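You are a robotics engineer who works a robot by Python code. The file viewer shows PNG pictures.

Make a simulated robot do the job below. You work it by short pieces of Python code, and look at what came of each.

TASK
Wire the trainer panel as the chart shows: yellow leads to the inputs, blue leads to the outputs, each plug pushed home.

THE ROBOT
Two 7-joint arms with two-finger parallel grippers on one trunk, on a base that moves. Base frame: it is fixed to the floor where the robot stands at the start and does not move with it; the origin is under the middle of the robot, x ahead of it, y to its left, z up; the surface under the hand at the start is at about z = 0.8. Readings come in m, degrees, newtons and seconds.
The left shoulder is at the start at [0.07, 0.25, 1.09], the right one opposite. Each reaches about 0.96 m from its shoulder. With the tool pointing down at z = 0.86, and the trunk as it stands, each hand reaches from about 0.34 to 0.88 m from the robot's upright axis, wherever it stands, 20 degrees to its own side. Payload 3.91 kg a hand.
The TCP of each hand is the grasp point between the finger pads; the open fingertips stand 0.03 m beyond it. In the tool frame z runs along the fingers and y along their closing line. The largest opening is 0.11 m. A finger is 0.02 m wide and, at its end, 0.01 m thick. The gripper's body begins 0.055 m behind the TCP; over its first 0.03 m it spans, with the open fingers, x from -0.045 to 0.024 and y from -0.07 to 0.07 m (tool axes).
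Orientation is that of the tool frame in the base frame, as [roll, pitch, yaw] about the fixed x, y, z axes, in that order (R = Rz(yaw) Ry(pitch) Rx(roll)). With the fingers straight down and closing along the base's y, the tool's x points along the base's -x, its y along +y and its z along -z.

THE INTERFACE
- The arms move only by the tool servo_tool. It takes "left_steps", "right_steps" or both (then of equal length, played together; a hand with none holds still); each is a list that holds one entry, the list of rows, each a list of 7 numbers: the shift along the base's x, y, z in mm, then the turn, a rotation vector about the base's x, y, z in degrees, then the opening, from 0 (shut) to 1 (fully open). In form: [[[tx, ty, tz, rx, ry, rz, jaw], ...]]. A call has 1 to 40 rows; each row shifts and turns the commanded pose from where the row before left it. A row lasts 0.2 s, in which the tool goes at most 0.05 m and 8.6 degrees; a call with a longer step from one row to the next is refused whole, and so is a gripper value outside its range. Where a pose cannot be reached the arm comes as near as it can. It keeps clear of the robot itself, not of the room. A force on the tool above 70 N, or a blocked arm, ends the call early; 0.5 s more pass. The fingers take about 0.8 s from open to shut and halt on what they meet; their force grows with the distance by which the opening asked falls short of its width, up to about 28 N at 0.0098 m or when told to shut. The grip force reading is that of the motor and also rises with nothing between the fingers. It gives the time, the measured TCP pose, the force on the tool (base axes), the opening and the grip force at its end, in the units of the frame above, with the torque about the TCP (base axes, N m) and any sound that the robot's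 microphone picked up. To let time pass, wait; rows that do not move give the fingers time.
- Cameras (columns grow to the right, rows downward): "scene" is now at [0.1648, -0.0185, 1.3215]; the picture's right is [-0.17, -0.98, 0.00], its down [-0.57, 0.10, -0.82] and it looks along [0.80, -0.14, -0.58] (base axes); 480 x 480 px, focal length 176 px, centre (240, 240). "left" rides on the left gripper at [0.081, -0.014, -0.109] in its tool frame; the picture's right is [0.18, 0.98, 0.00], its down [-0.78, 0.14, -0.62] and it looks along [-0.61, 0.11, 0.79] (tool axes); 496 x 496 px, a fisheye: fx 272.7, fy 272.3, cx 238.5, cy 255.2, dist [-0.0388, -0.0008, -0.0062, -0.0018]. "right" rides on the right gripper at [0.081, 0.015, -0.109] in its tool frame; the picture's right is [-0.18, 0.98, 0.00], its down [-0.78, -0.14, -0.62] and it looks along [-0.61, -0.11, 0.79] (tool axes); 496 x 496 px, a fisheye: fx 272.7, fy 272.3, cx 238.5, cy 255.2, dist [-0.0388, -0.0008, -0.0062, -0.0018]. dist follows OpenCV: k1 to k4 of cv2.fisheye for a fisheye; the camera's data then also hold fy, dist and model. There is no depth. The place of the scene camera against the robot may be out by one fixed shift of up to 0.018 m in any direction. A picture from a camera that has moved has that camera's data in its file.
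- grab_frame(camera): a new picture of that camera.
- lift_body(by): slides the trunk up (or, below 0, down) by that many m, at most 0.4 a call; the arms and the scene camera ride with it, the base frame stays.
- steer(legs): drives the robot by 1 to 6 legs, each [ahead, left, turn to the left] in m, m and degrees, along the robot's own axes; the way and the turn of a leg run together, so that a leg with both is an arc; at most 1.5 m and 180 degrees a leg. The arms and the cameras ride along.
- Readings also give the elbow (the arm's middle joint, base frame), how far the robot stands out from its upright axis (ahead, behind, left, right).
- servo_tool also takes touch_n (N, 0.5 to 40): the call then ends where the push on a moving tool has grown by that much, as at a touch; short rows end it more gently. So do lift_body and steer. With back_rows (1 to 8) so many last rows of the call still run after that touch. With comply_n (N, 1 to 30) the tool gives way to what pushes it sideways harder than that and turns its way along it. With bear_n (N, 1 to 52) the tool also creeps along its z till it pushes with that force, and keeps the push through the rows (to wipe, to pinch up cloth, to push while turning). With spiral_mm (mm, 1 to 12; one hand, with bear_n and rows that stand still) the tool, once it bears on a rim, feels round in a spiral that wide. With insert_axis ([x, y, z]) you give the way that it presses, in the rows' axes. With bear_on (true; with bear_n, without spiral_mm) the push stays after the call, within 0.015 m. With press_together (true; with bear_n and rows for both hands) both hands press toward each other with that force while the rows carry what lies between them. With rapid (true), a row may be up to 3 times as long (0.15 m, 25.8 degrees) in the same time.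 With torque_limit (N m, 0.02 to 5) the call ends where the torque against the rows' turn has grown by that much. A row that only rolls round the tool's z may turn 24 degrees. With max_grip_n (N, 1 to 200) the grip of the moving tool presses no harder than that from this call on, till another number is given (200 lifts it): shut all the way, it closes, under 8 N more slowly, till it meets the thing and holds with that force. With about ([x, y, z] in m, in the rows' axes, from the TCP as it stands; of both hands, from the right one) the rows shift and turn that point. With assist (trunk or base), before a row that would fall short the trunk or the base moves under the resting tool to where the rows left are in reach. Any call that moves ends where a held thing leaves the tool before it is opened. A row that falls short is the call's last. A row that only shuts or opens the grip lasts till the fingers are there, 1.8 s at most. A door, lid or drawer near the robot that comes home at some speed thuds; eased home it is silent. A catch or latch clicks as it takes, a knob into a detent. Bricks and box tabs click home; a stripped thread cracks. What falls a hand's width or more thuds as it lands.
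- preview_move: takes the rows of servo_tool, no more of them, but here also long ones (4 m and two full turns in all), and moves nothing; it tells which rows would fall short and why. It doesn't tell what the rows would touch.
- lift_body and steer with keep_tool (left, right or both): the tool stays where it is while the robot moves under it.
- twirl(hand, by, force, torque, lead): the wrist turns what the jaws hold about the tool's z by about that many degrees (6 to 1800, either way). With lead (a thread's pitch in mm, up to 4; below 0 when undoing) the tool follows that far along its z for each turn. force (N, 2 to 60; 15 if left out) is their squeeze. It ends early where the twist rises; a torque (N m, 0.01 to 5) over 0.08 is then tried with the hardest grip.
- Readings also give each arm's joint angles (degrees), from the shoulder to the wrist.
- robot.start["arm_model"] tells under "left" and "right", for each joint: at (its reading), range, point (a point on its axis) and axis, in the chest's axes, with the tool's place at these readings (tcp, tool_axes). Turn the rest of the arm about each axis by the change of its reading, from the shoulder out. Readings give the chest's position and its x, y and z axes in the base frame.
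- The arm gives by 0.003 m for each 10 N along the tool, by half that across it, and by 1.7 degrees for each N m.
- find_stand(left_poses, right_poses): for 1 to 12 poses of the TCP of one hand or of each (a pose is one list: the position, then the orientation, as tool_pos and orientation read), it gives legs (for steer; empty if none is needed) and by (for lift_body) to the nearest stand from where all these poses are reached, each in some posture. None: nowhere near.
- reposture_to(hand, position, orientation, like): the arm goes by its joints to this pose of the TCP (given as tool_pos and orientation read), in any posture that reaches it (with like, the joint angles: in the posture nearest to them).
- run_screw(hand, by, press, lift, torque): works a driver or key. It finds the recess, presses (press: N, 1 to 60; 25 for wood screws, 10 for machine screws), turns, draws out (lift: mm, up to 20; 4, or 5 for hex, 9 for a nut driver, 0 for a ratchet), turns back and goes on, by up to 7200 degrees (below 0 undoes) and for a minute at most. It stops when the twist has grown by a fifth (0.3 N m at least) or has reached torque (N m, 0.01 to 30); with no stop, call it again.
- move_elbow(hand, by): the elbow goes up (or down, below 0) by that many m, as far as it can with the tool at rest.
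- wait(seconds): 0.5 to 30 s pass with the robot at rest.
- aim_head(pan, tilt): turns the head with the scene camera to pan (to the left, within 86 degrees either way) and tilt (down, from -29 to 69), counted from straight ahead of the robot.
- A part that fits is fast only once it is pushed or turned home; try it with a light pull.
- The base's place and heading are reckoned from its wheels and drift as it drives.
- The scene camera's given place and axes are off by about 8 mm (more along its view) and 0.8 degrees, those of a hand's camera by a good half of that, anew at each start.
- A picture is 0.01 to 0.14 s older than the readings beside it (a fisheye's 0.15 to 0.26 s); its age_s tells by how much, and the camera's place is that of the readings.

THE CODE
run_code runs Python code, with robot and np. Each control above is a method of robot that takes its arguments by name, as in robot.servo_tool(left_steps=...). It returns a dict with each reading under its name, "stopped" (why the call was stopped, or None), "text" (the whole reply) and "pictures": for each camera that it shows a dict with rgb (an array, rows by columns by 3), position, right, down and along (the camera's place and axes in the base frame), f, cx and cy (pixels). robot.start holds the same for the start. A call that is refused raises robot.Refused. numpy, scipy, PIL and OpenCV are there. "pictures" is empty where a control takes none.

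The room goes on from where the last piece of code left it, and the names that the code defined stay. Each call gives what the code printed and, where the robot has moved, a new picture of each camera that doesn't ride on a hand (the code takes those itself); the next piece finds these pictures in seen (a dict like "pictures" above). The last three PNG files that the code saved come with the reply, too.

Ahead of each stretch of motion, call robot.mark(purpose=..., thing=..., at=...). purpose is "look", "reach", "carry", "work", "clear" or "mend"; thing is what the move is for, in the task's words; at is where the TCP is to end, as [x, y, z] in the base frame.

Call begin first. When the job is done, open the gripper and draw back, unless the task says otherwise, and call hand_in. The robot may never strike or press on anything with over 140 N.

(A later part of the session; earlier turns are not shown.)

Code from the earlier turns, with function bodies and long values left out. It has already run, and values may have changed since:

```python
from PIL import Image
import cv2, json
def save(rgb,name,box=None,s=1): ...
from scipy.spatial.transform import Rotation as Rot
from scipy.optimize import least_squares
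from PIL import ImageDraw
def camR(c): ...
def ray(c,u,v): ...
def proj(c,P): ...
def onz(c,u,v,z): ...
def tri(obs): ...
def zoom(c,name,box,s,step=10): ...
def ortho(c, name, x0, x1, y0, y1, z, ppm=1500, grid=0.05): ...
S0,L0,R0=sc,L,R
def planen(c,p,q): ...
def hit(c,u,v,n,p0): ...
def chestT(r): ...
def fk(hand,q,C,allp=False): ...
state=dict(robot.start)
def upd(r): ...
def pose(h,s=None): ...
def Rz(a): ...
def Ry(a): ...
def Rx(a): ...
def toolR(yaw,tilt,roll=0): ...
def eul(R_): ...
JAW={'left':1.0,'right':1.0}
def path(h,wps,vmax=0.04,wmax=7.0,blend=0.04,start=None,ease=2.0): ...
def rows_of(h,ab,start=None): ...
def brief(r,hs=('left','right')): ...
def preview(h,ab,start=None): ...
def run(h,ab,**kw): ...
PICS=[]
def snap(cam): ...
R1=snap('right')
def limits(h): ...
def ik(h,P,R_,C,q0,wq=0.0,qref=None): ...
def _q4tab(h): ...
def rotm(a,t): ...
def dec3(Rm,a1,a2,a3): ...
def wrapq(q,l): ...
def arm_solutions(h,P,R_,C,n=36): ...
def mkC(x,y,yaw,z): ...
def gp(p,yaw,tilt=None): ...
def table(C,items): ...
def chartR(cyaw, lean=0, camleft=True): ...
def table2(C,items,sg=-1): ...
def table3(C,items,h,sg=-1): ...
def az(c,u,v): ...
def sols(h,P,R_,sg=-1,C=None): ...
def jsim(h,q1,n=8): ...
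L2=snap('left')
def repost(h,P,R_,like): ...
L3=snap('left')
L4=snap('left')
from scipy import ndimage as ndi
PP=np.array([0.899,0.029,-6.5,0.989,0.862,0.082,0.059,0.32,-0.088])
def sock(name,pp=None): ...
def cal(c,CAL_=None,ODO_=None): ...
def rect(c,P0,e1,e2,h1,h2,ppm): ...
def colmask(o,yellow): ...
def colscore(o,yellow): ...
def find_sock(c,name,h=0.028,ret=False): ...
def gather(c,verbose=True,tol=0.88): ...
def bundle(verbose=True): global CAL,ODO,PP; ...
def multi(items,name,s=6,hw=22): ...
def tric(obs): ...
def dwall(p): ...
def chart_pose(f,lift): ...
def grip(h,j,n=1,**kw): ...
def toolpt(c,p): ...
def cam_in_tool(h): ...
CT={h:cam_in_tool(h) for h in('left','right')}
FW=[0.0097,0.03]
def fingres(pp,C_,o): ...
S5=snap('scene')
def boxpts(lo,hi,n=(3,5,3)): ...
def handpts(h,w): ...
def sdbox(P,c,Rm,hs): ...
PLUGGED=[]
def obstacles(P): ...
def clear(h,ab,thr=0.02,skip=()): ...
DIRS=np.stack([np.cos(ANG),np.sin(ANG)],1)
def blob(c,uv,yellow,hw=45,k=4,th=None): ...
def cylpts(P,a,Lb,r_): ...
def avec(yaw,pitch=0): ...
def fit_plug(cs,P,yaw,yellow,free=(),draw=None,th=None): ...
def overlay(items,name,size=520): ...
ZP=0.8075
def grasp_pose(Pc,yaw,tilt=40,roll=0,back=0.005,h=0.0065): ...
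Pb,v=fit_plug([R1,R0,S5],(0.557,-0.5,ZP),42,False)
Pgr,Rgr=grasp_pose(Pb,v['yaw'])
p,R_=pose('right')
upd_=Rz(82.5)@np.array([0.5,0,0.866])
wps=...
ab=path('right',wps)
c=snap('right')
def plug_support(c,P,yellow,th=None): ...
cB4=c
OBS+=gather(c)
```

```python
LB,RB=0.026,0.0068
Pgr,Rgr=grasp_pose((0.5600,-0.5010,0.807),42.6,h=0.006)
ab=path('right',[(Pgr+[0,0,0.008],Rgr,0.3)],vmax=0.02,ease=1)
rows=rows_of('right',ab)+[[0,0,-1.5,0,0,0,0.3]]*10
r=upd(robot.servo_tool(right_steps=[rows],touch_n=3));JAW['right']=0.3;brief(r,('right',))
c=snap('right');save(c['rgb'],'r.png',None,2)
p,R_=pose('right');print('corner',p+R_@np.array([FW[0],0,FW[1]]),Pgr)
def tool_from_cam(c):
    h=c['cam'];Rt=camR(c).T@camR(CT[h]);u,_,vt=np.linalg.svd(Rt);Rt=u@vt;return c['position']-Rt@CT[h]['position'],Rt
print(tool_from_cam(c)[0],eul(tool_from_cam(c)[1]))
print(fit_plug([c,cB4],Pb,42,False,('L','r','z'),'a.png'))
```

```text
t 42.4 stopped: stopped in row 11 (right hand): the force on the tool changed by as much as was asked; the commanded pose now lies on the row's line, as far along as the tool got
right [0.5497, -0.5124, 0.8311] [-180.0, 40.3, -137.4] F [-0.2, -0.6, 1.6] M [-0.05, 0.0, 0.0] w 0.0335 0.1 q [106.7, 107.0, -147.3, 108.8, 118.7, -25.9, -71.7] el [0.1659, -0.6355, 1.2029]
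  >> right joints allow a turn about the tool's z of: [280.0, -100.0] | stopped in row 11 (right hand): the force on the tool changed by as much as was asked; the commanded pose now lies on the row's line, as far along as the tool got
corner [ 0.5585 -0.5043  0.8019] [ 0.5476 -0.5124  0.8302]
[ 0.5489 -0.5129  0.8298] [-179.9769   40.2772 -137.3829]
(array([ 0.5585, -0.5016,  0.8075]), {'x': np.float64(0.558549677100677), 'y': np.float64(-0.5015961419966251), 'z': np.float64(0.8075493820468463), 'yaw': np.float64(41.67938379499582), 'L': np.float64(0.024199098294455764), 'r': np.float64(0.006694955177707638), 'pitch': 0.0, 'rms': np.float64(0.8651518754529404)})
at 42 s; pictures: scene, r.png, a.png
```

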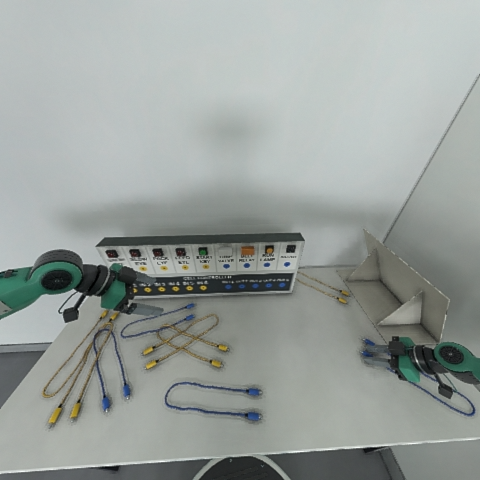

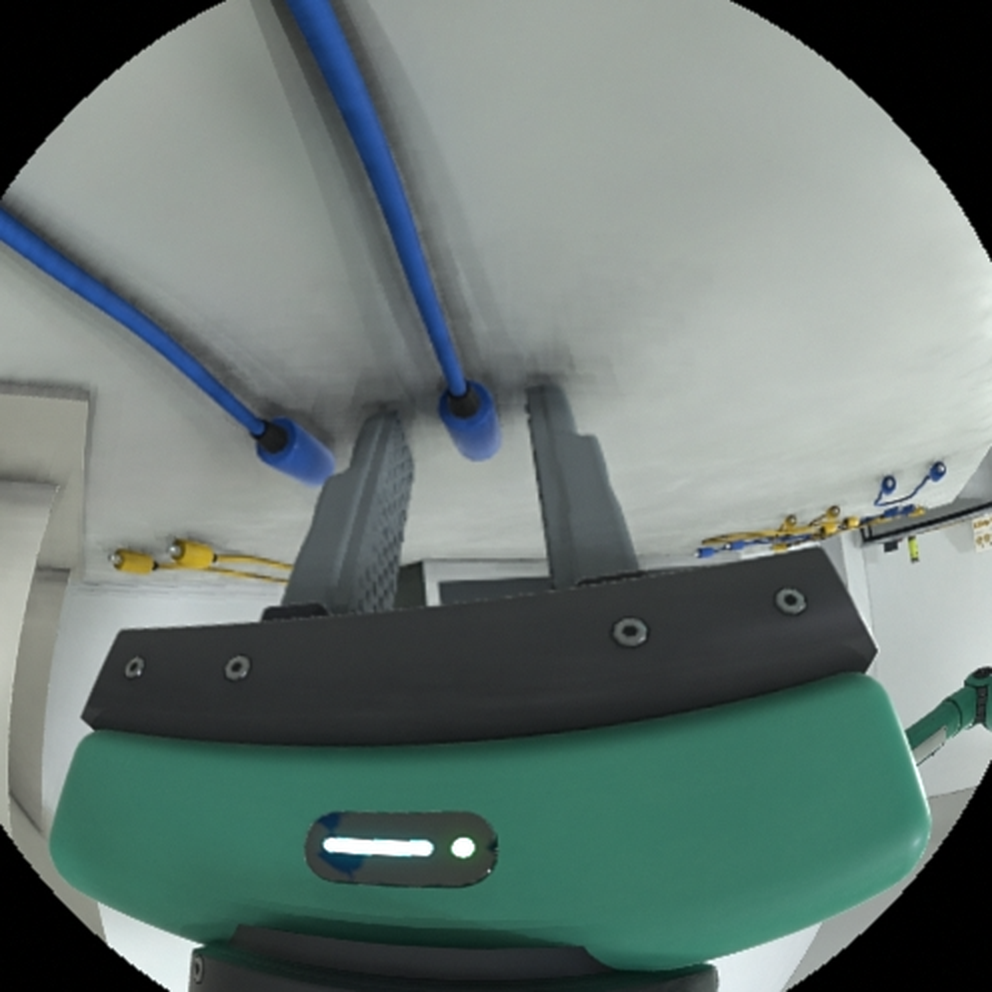

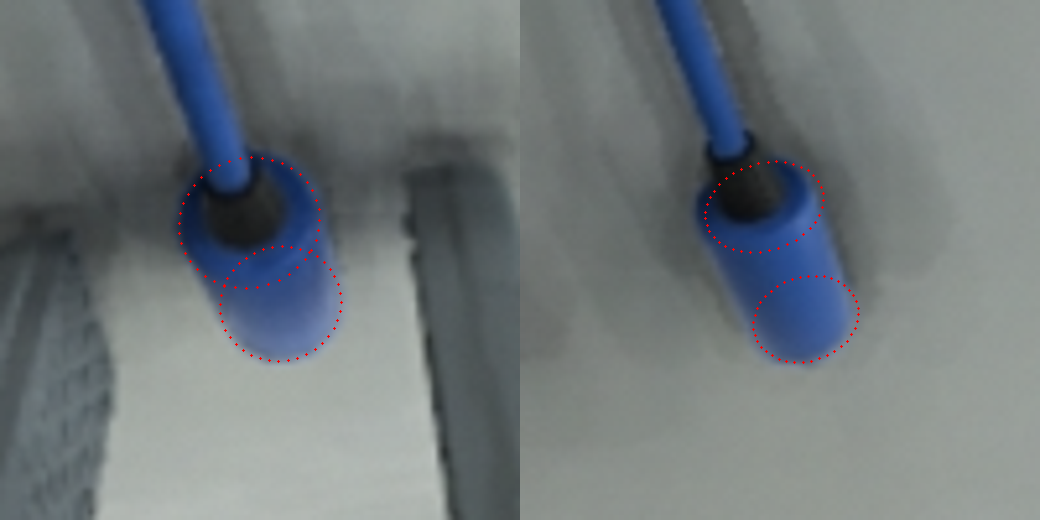

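```python
a=avec(42.6)
rows=[[*map(float,-a[:2]*2.5),0.8,0,0,0,0.25],[0,0,0,0,0,0,0.0]]
r=upd(robot.servo_tool(right_steps=[rows]));JAW['right']=0;brief(r,('right',))
c1=snap('right')
robot.mark(purpose='carry',thing='blue lead, first plug to OUT 5',at=[float(x) for x in sock('OUT5')+[-0.04,0.005,0.02]])
print(state['left_tool_pos'],tool_from_cam(snap('left'))[0])
save(c1['rgb'],'r.png',(160,130,320,310),6)
```

```text
t 43.0 stopped: None
right [0.5474, -0.5149, 0.8301] [179.9, 40.3, -137.4] F [0.2, 0.6, -0.7] M [-0.01, 0.03, -0.02] w 0.0123 28.0 q [104.7, 106.7, -146.0, 108.6, 120.6, -25.4, -73.4] el [0.1637, -0.6361, 1.2071]
  >> right joints allow a turn about the tool's z of: [280.0, -100.0]
[0.7216, 0.1709, 1.0801] [0.7207 0.1717 1.0797]
at 43 s; pictures: scene, r.png
```

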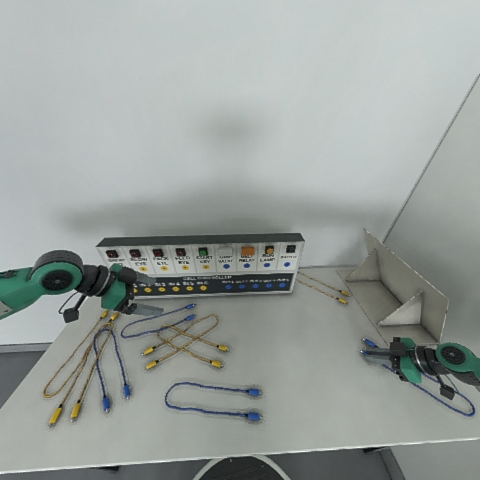

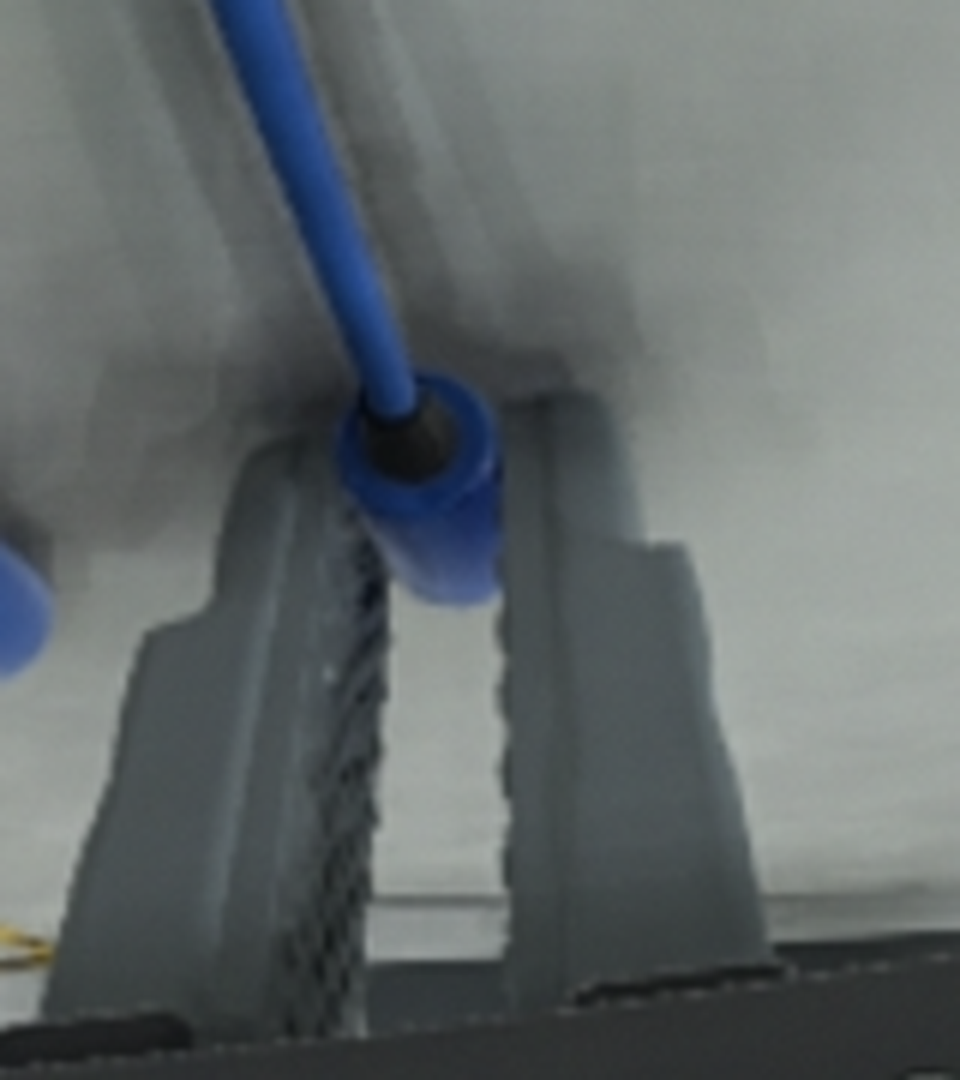

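```python
print(tool_from_cam(L4)[0],tool_from_cam(PICS[-1])[0],eul(tool_from_cam(L4)[1]),eul(tool_from_cam(PICS[-1])[1]))
def NRM(): return avec(PP[2])
def insert_pose(name,gap,roll=0):
    # plug body centre 'gap' short of its seated place
    return grasp_pose(sock(name)-NRM()*(0.014+gap),PP[2],40,roll,back=0.006,h=0.006)
p,R_=pose('right');Pi,Ri=insert_pose('OUT5',0.035)
wps=[(p+[0.005,0.005,0.05],R_,0),(Pi-NRM()*0.07+[0,0,0.02],Ri,0),(Pi,Ri,0)]
ab=path('right',wps,vmax=0.035)
clear('right',ab[1:]);preview('right',ab)
r=run('right',ab)
c=snap('right');save(c['rgb'],'r.png',None,2);save(c['rgb'],'a.png',(160,130,320,310),6)
print(Pi,tool_from_cam(c)[0]);print(gather(c))
```

```text
[0.7214 0.1718 1.0813] [0.7207 0.1717 1.0797] [-179.7651   40.0239  110.1874] [-179.701    39.9094  110.2485]
clearance(<0.02): {} rows 13
every row is in reach
t 46.9 stopped: None
right [0.7907, -0.291, 0.8844] [180.0, 40.0, 172.7] F [-0.1, -0.1, 0.3] M [0.0, -0.02, -0.01] w 0.0123 28.1 q [79.3, 54.9, -111.9, 113.0, 25.6, -58.9, 93.2] el [0.5008, -0.5626, 1.1943]
  >> right joints allow a turn about the tool's z of: [180.0, -290.0]
[ 0.7915 -0.292   0.885 ] [ 0.7905 -0.291   0.8835]
23 right [('OUT1', 26), ('OUT2', 26), ('OUT3', 26), ('OUT4', 26)]
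[(23, 'OUT1', array([482.5631, 203.7608]), np.float64(26.202946866687277)), (23, 'OUT2', array([444.6041, 207.302 ]), np.float64(25.909757813642617)), (23, 'OUT3', array([390.9266, 213.1945]), np.float64(25.842100170334316)), (23, 'OUT4', array([320.6757, 222.0413]), np.float64(25.81128806903433))]
at 47 s; pictures: scene, r.png, a.png
```

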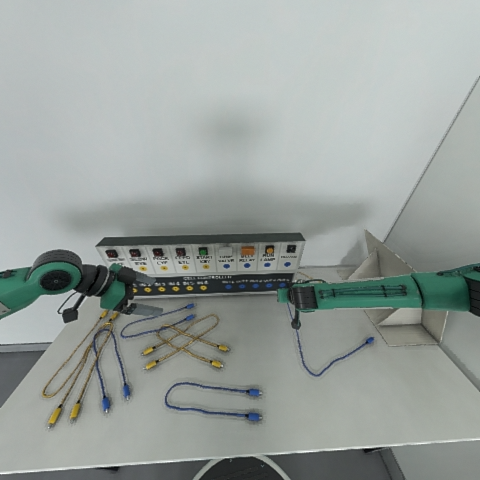

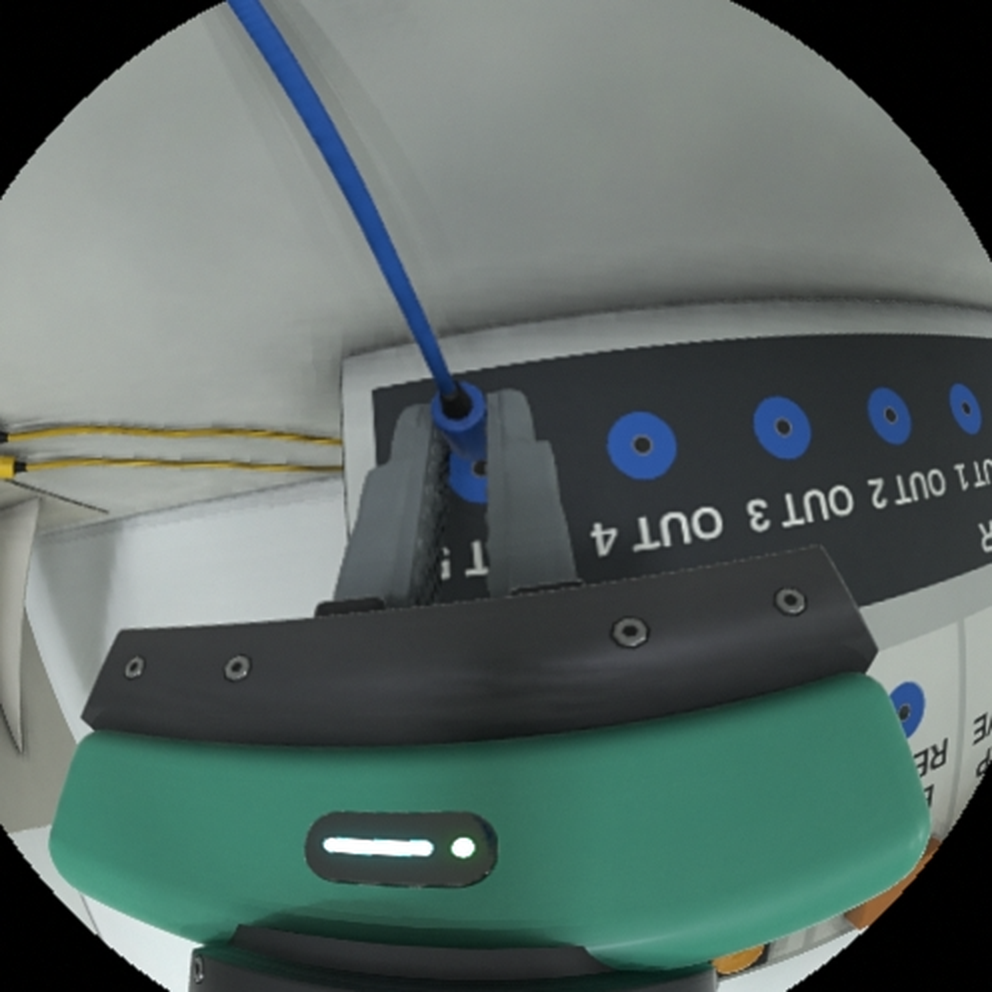

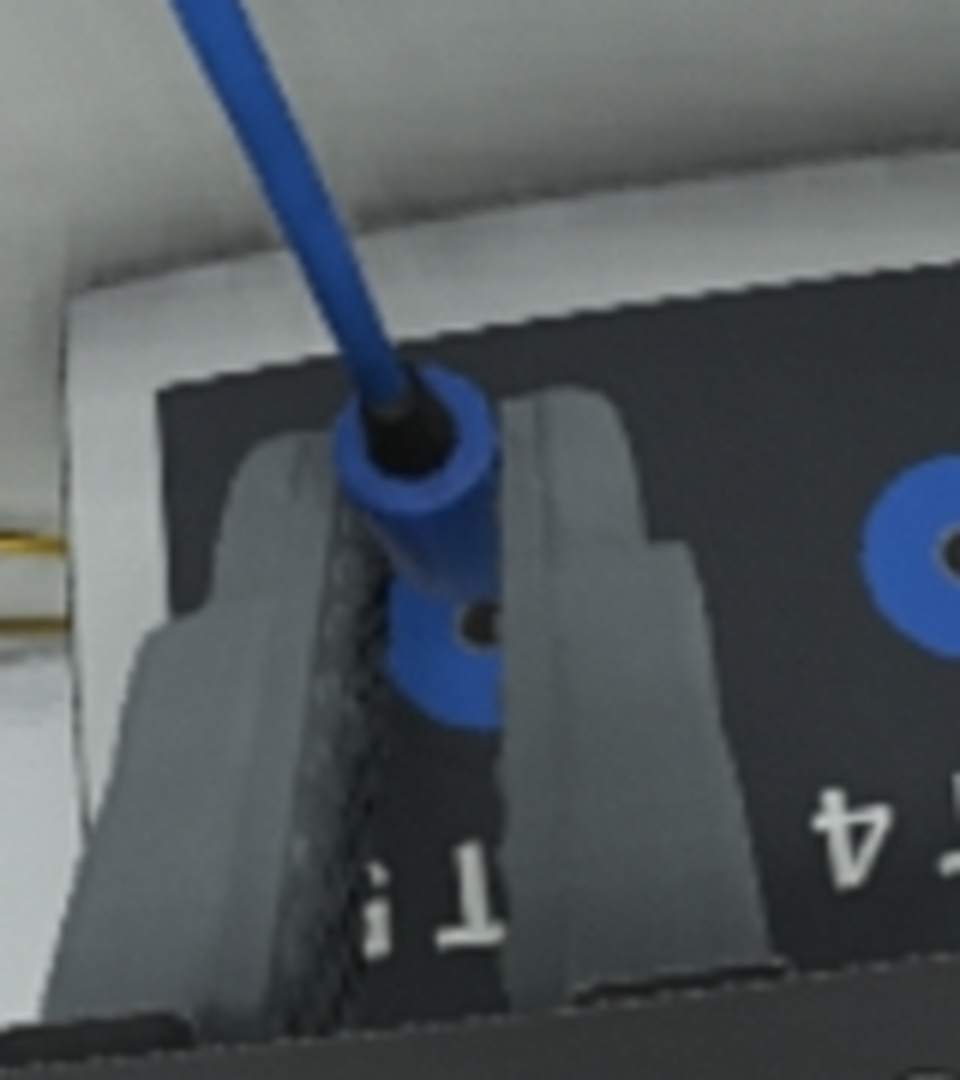

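```python
OBS+=gather(c,False);bundle()
def toolcam(c):
    d=cal(CT[c['cam']]);d['rgb']=c['rgb'];return d
def pnp_tool(c,obs=None,extra=()):
    """tool pose in the world, refined by the sockets seen"""
    obs=[o for o in (obs if obs is not None else gather(c,False))];tc=toolcam(c)
    p0=(tool_from_cam(c)[0]+c['tool'][0])/2;R0_=tool_from_cam(c)[1]
    pts=[(sock(o[1]),o[2]) for o in obs]+list(extra)
    def f(x):
        p=p0+x[:3];R_=Rot.from_rotvec(x[3:]).as_matrix()@R0_
        return np.r_[np.concatenate([(proj(tc,R_.T@(P-p))-uv)/0.35 for P,uv in pts]) if pts else [],x[:3]/0.001,x[3:]/np.radians(0.15)]
    s=least_squares(f,np.zeros(6),x_scale=1e-3,loss='soft_l1')
    print('pnp n',len(pts),'shift',(s.x[:3]*1000).round(1),np.degrees(s.x[3:]).round(2),'res',(np.abs(s.fun[:-6]).max()*.35).round(2) if pts else None)
    return p0+s.x[:3],Rot.from_rotvec(s.x[3:]).as_matrix()@R0_
t40=np.radians(40);AT=np.array([-np.cos(t40),0,np.sin(t40)]);UT=np.array([-np.sin(t40),0,-np.cos(t40)]);CORN=np.array([FW[0],0,FW[1]])
def held_pts(s,h,pitch,y=0,yaw=0,L=0.028,r_=0.007):
    a=AT*np.cos(np.radians(pitch))+UT*np.sin(np.radians(pitch))+np.array([0,np.radians(yaw),0]);P=CORN+s*AT+h*UT+[0,y,0]
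    return P,a,cylpts(P,a,L,r_)
def show_held(c,name,hp,extra=None,box=None,s=8):
    tc=toolcam(c);m=proj(tc,hp[0]);box=(int(m[0])-55,int(m[1])-45,int(m[0])+55,int(m[1])+60)
    im=Image.fromarray(np.asarray(c['rgb']).astype(np.uint8)).crop(box);im=im.resize((im.width*s,im.height*s),Image.BICUBIC);d=ImageDraw.Draw(im)
    for pts,col in((hp[2][::2],(255,0,0)),(extra if extra is not None else np.zeros((0,3)),(0,255,0))):
        for u,v in proj(tc,pts): x,y=(u+.5-box[0])*s,(v+.5-box[1])*s;d.ellipse([x-1.5,y-1.5,x+1.5,y+1.5],fill=col)
    im.save(name)
def ringpts(name,p,R_,rs=(0.013,0.003)):
    Q=Rz(PP[2]);ph=np.linspace(0,2*np.pi,20,endpoint=False)
    return (np.vstack([sock(name)+r_*(np.cos(ph)[:,None]*Q[:,1]+np.sin(ph)[:,None]*Q[:,2]) for r_ in rs])-p)@R_
pt,Rt=pnp_tool(c)
hp=held_pts(0.006,0.006,0)
show_held(c,'a.png',hp,ringpts('OUT5',pt,Rt));cpre=c
print('socket rel plug centre (along, left, up)',Rz(PP[2]).T@(sock('OUT5')-(pt+Rt@hp[0])))
```

```text
PP [ 0.9013  0.0193 -7.465   0.9839  0.8578  0.0819  0.06    0.3248 -0.0852] 
 sd [0.0004 0.0006 0.1034 0.0005 0.0005 0.0002 0.0002 0.0007 0.0006]
ODO [-0.0001  0.0015 -0.002 ]
left [ 0.7  0.3 -1.8] [0.53 0.11 0.24] sd [0.4 0.4 0.6]
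right [ 3.1  1.6 11.1] [-0.2  -0.35  0.31] sd [0.4 0.4 0.5]
scene [ 7.9 -7.1 19.3] [-0.17 -0.05 -0.  ] sd [2.8 3.  1.8]
   2 right 1 mean [ 0.25 -0.47] sd [0. 0.]
   3 right 5 mean [-0.06  0.23] sd [0.3  0.11]
   4 scene 13 mean [-0.14  0.08] sd [0.08 0.13]
   5 scene 10 mean [-0.01  0.05] sd [0.05 0.07]
   6 left 10 mean [ 0.32 -0.01] sd [0.17 0.2 ]
   7 right 2 mean [-0.5 -1.1] sd [0.06 0.11]
   9 left 14 mean [0.06 0.36] sd [0.07 0.24]
   10 scene 13 mean [-0.02  0.04] sd [0.07 0.08]
   12 left 14 mean [-0.02 -0.4 ] sd [0.42 0.17]
   13 scene 8 mean [ 0.08 -0.08] sd [0.1  0.19]
   14 right 1 mean [-0.3   0.46] sd [0. 0.]
   17 scene 11 mean [ 0.11 -0.06] sd [0.11 0.16]
   19 right 2 mean [-0.02  0.05] sd [0.04 0.  ]
   23 right 4 mean [0.26 0.49] sd [0.2 0.2]
pnp n 4 shift [-0.5 -0.1  0.2] [-0.05  0.    0.04] res 0.14
socket rel plug centre (along, left, up) [ 0.0521 -0.0028 -0.0031]
at 47 s; pictures: a.png
```

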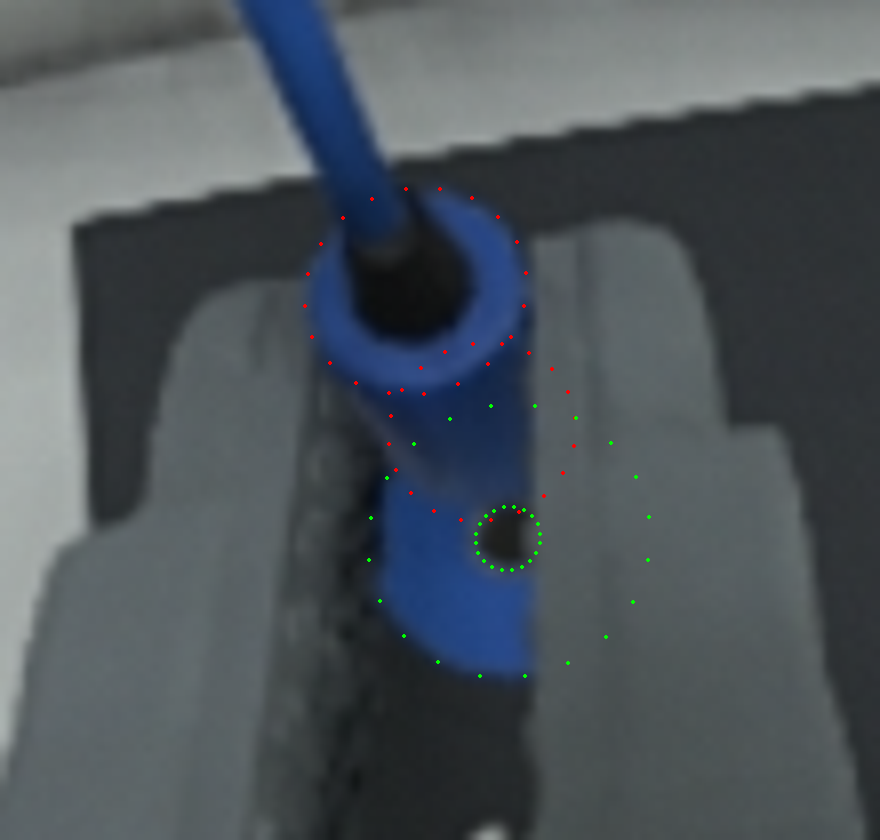

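```python
Q=Rz(PP[2]);d=Q.T@(sock('OUT5')-(pt+Rt@hp[0]))
def rw(v,j=0.,rv=(0,0,0)): return [*map(float,np.array(v)*1000),*map(float,rv),float(j)]
robot.mark(purpose='work',thing='blue plug into OUT 5',at=[float(x) for x in pt+Q@(d-[0.014,0,0])])
rows=[rw(Q@np.array([0.005,d[1]/2,d[2]/2]))]*2+[rw(Q@np.array([0.005,0,0]))]*2+[rw(Q@np.array([0.002,0,0]))]*11
r=upd(robot.servo_tool(right_steps=[rows],touch_n=5));brief(r,('right',))
c=snap('right');p2,R2_=pnp_tool(c)
print('socket rel plug centre',Q.T@(sock('OUT5')-(p2+R2_@hp[0])),'F',Q.T@np.array(r['right_ft_force']))
show_held(c,'a.png',hp,ringpts('OUT5',p2,R2_))
cl=snap('left');u=proj(cal(cl),sock('OUT5'));zoom(cl,'l.png',(int(u[0])-50,int(u[1])-30,int(u[0])+20,int(u[1])+40),10)
```

```text
t 50.0 stopped: stopped in row 13 (right hand): the force on the tool changed by as much as was asked; the commanded pose now lies on the row's line, as far along as the tool got
right [0.8224, -0.297, 0.8814] [179.8, 40.0, 172.9] F [2.1, 1.8, -0.9] M [0.07, 0.03, 0.1] w 0.0123 27.6 q [80.6, 53.0, -112.1, 107.6, 28.4, -55.3, 90.8] el [0.5146, -0.5574, 1.1965]
  >> right joints allow a turn about the tool's z of: [180.0, -290.0] | stopped in row 13 (right hand): the force on the tool changed by as much as was asked; the commanded pose now lies on the row's line, as far along as the tool got
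pnp n 4 shift [-1.6 -1.2 -0.8] [-0.11 -0.04  0.02] res 0.57
socket rel plug centre [ 0.021   0.     -0.0001] F [ 1.8483  2.0576 -0.9   ]
at 50 s; pictures: scene, a.png, l.png
```

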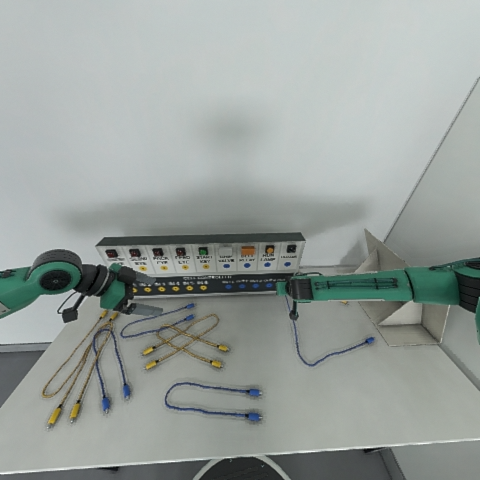

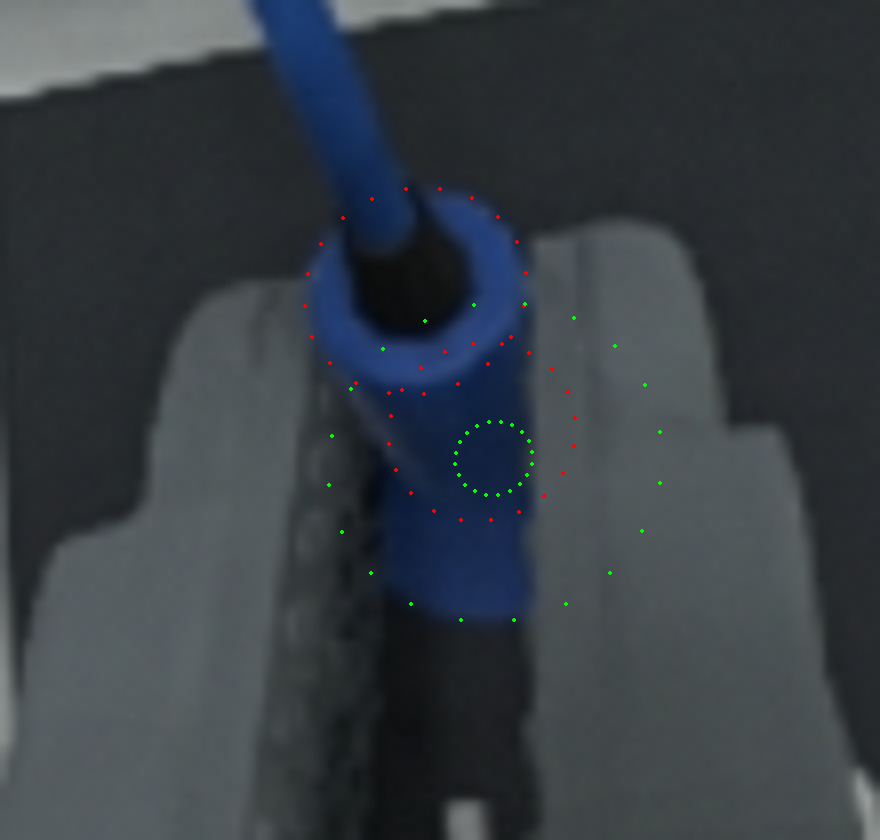

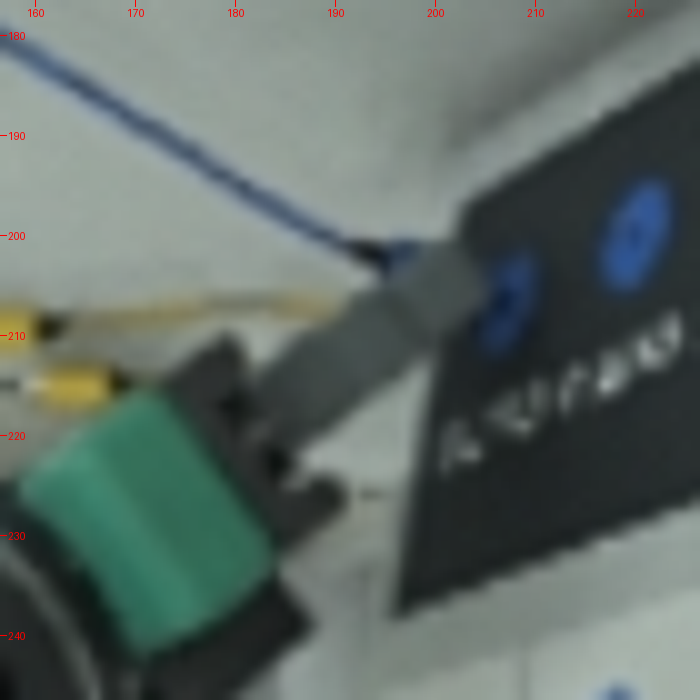

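```python
rows=[rw(Q@np.array([0.0015,0,0]))]*10
r=upd(robot.servo_tool(right_steps=[rows],touch_n=20));brief(r,('right',))
c=snap('right');p2,R2_=pnp_tool(c)
print('socket rel plug centre',Q.T@(sock('OUT5')-(p2+R2_@hp[0])),'F',Q.T@np.array(r['right_ft_force']))
show_held(c,'a.png',hp,ringpts('OUT5',p2,R2_))
cl=snap('left');u=proj(cal(cl),sock('OUT5'));zoom(cl,'l.png',(int(u[0])-50,int(u[1])-30,int(u[0])+20,int(u[1])+40),10)
```

```text
t 52.2 stopped: None
right [0.8295, -0.2981, 0.8825] [179.6, 38.9, 173.0] F [-18.0, 5.9, 2.5] M [0.12, 0.35, 0.11] w 0.0123 28.6 q [80.7, 52.3, -111.8, 105.6, 30.9, -54.1, 88.9] el [0.5181, -0.5553, 1.2002]
  >> right joints allow a turn about the tool's z of: [180.0, -280.0] | heard: snap
pnp n 4 shift [-2.5 -1.1 -0.7] [-0.06 -0.08  0.01] res 0.63
socket rel plug centre [ 0.0154  0.0002 -0.0003] F [-18.614    3.5114   2.5   ]
at 52 s; pictures: scene, a.png, l.png
```

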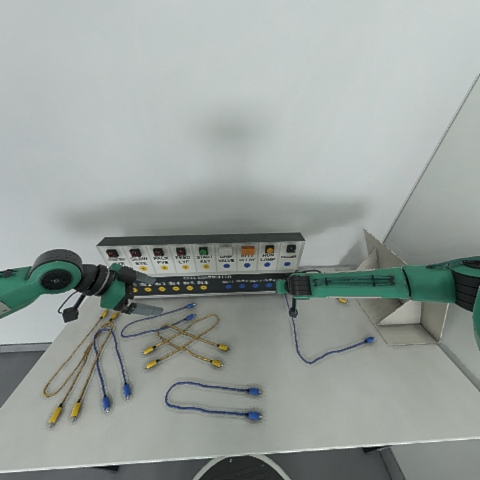

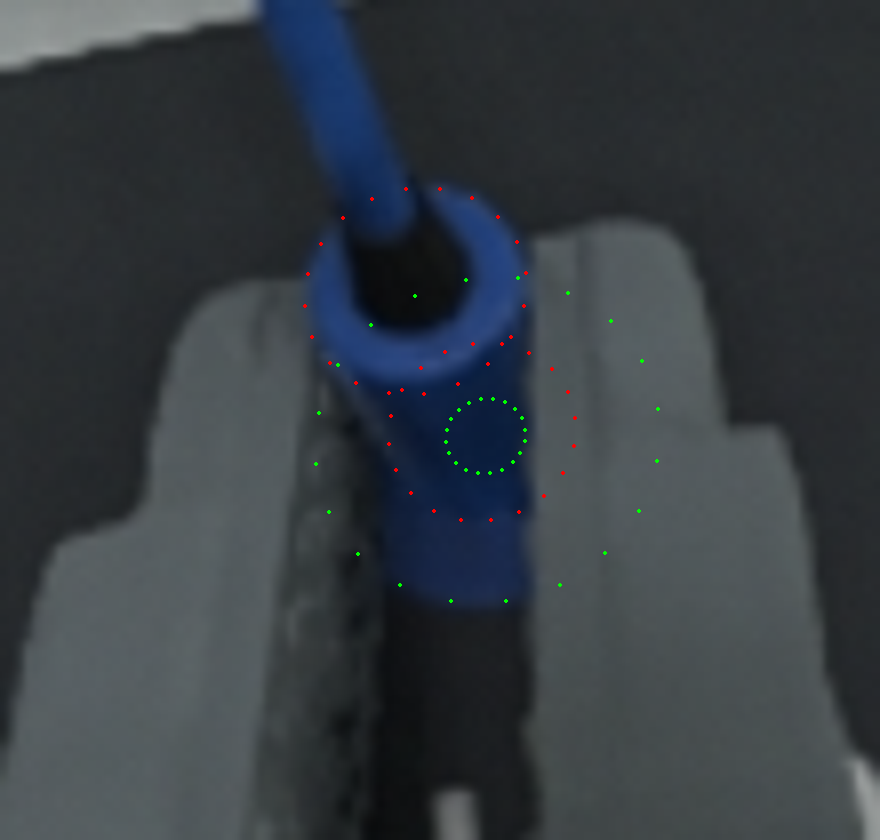

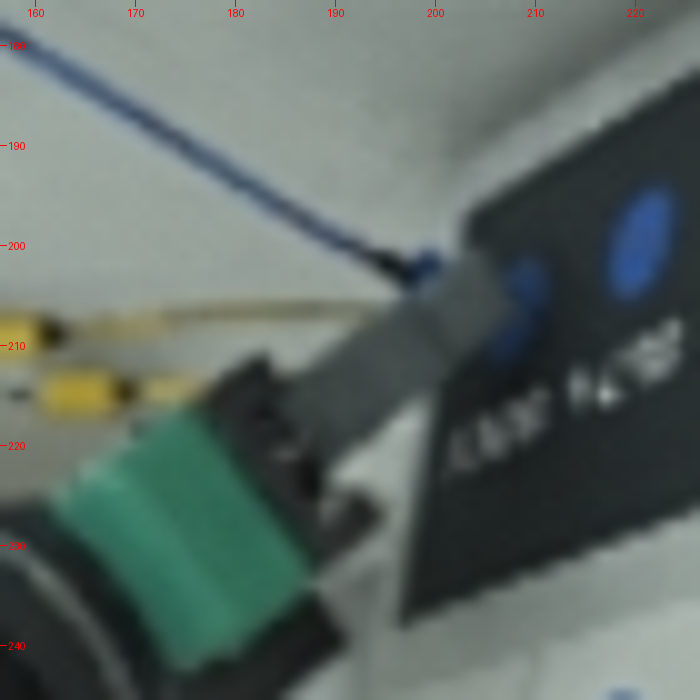

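```python
rows=[rw(Q@np.array([-0.0043,0,0]))]*2+[rw((0,0,0))]*2
r=upd(robot.servo_tool(right_steps=[rows]));brief(r,('right',))
c=snap('right');p2,R2_=pnp_tool(c)
print('socket rel plug centre',Q.T@(sock('OUT5')-(p2+R2_@hp[0])),'F',Q.T@np.array(r['right_ft_force']))
```

```text
t 53.1 stopped: None
right [0.8292, -0.2981, 0.8821] [179.9, 39.8, 173.0] F [-1.6, 4.3, 0.1] M [0.1, 0.13, 0.12] w 0.0123 28.2 q [80.3, 52.8, -111.5, 106.4, 29.4, -54.6, 89.6] el [0.5181, -0.5565, 1.1956]
  >> right joints allow a turn about the tool's z of: [180.0, -290.0]
pnp n 4 shift [-2.6 -1.1 -1. ] [-0.06 -0.03  0.02] res 0.54
socket rel plug centre [0.015  0.0001 0.0001] F [-2.1451  4.0557  0.1   ]
at 53 s; pictures: scene
```

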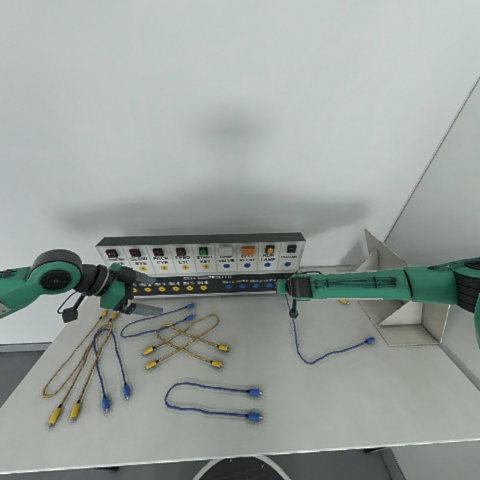

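```python
rows=[rw(Q@np.array([-0.003,0.0006,0]))]+[rw((0,0,0))]*2
r=upd(robot.servo_tool(right_steps=[rows]));brief(r,('right',))
c=snap('right');p2,R2_=pnp_tool(c)
print('socket rel plug centre',Q.T@(sock('OUT5')-(p2+R2_@hp[0])),'F',Q.T@np.array(r['right_ft_force']))
S=snap('scene');ortho(cal(S),'a.png',0.35,1.0,-0.8,0.6,ZP,1100)
```

```text
t 53.8 stopped: None
right [0.8294, -0.2984, 0.8822] [179.7, 40.1, 173.0] F [5.7, 4.0, -0.7] M [0.08, -0.04, 0.16] w 0.0123 27.9 q [80.1, 52.9, -111.4, 106.7, 28.6, -54.8, 90.1] el [0.5147, -0.5571, 1.1955]
  >> right joints allow a turn about the tool's z of: [180.0, -290.0]
pnp n 4 shift [-2.5 -0.7 -1.3] [-0.09 -0.04  0.03] res 0.55
socket rel plug centre [0.0151 0.0001 0.0001] F [ 5.132   4.7066 -0.7   ]
at 54 s; pictures: scene, a.png
```

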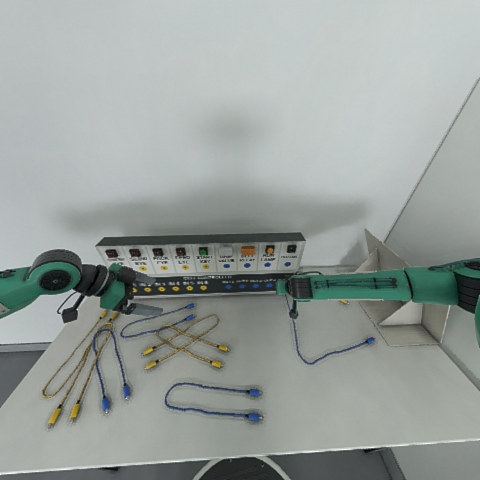

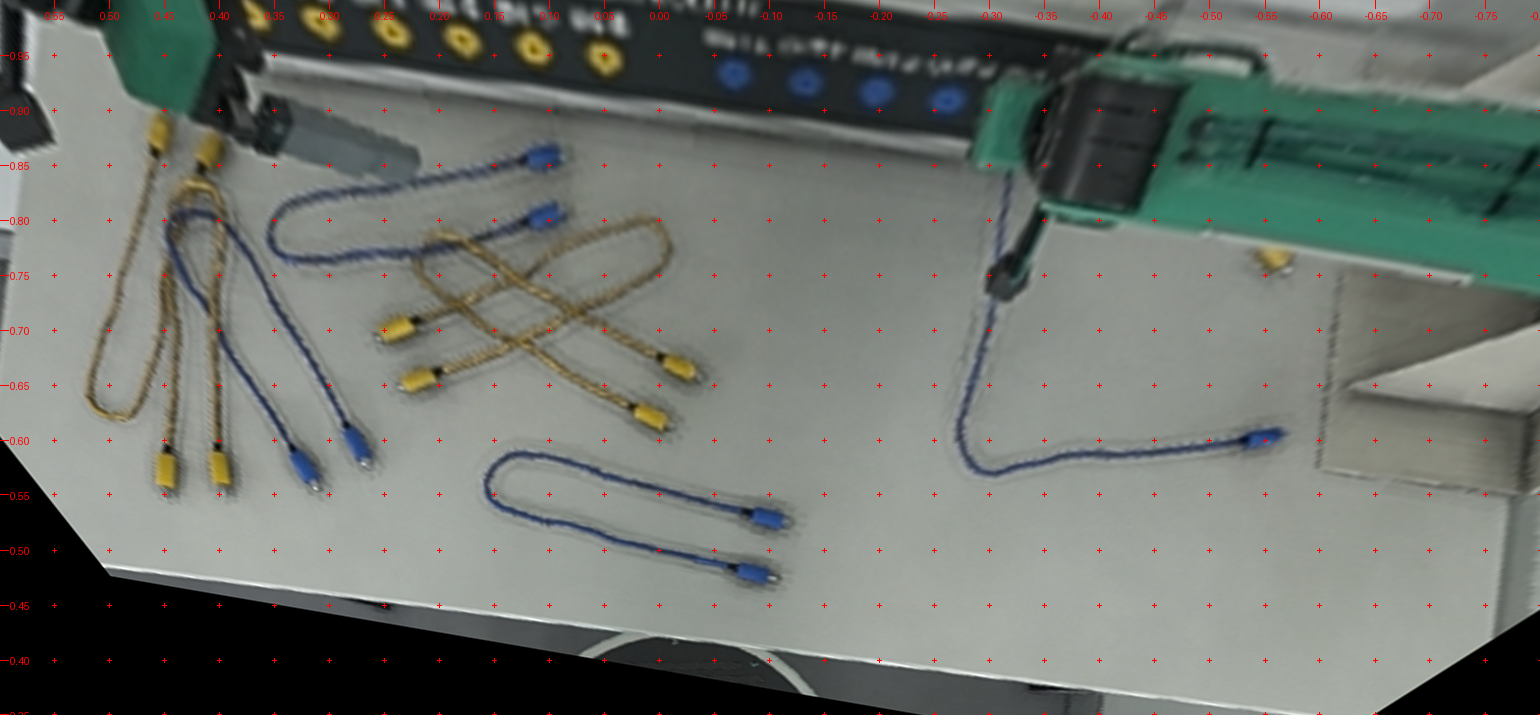

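```python
PLUGGED.append('OUT5');ZT=0.8005;ZP=0.8075
LB,RB=0.026,0.0066
for nm,cs,P,yw in(('B2near',[L3,L4,L2],(0.805,0.105,ZP),-73),('B2far',[L3,L4,L2],(0.86,0.105,ZP),-80),('B4b',[S],(0.603,-0.548,ZP),-83),('B3far',[L3,S],(0.53,-0.097,ZP),-103),('B3near',[L3,S],(0.478,-0.085,ZP),-103),('B1r',[L0,L2,S],(0.595,0.277,ZP),-155),('B1l',[L0,L2,S],(0.573,0.323,ZP),-150)):
    P,v=fit_plug(cs,P,yw,False);print(nm,P,round(v['yaw'],1),round(v['rms'],2),'to panel',(sock('START')-P)@NRM())
zoom(L4,'l.png',(180,0,420,130),6,20);zoom(L3,'r.png',(280,20,496,170),6,20);zoom(L0,'a.png',(180,90,320,250),7,20)
```

```text
B2near [0.8052 0.105  0.8075] -73.1 0.37 to panel 0.10640648831510675
B2far [0.8588 0.1061 0.8075] -79.3 0.37 to panel 0.05334673661527025
B4b [ 0.602  -0.5465  0.8075] -79.4 0.23 to panel 0.22319691154593707
B3far [ 0.5295 -0.0965  0.8075] -103.9 0.45 to panel 0.3536044982922609
B3near [ 0.4794 -0.0837  0.8075] -103.1 0.52 to panel 0.4049460028031839
B1r [0.5979 0.2781 0.8075] -152.9 0.68 to panel 0.3344688292288939
B1l [0.5772 0.3261 0.8075] -148.9 0.65 to panel 0.36123404500882966
at 54 s; pictures: l.png, r.png, a.png
```

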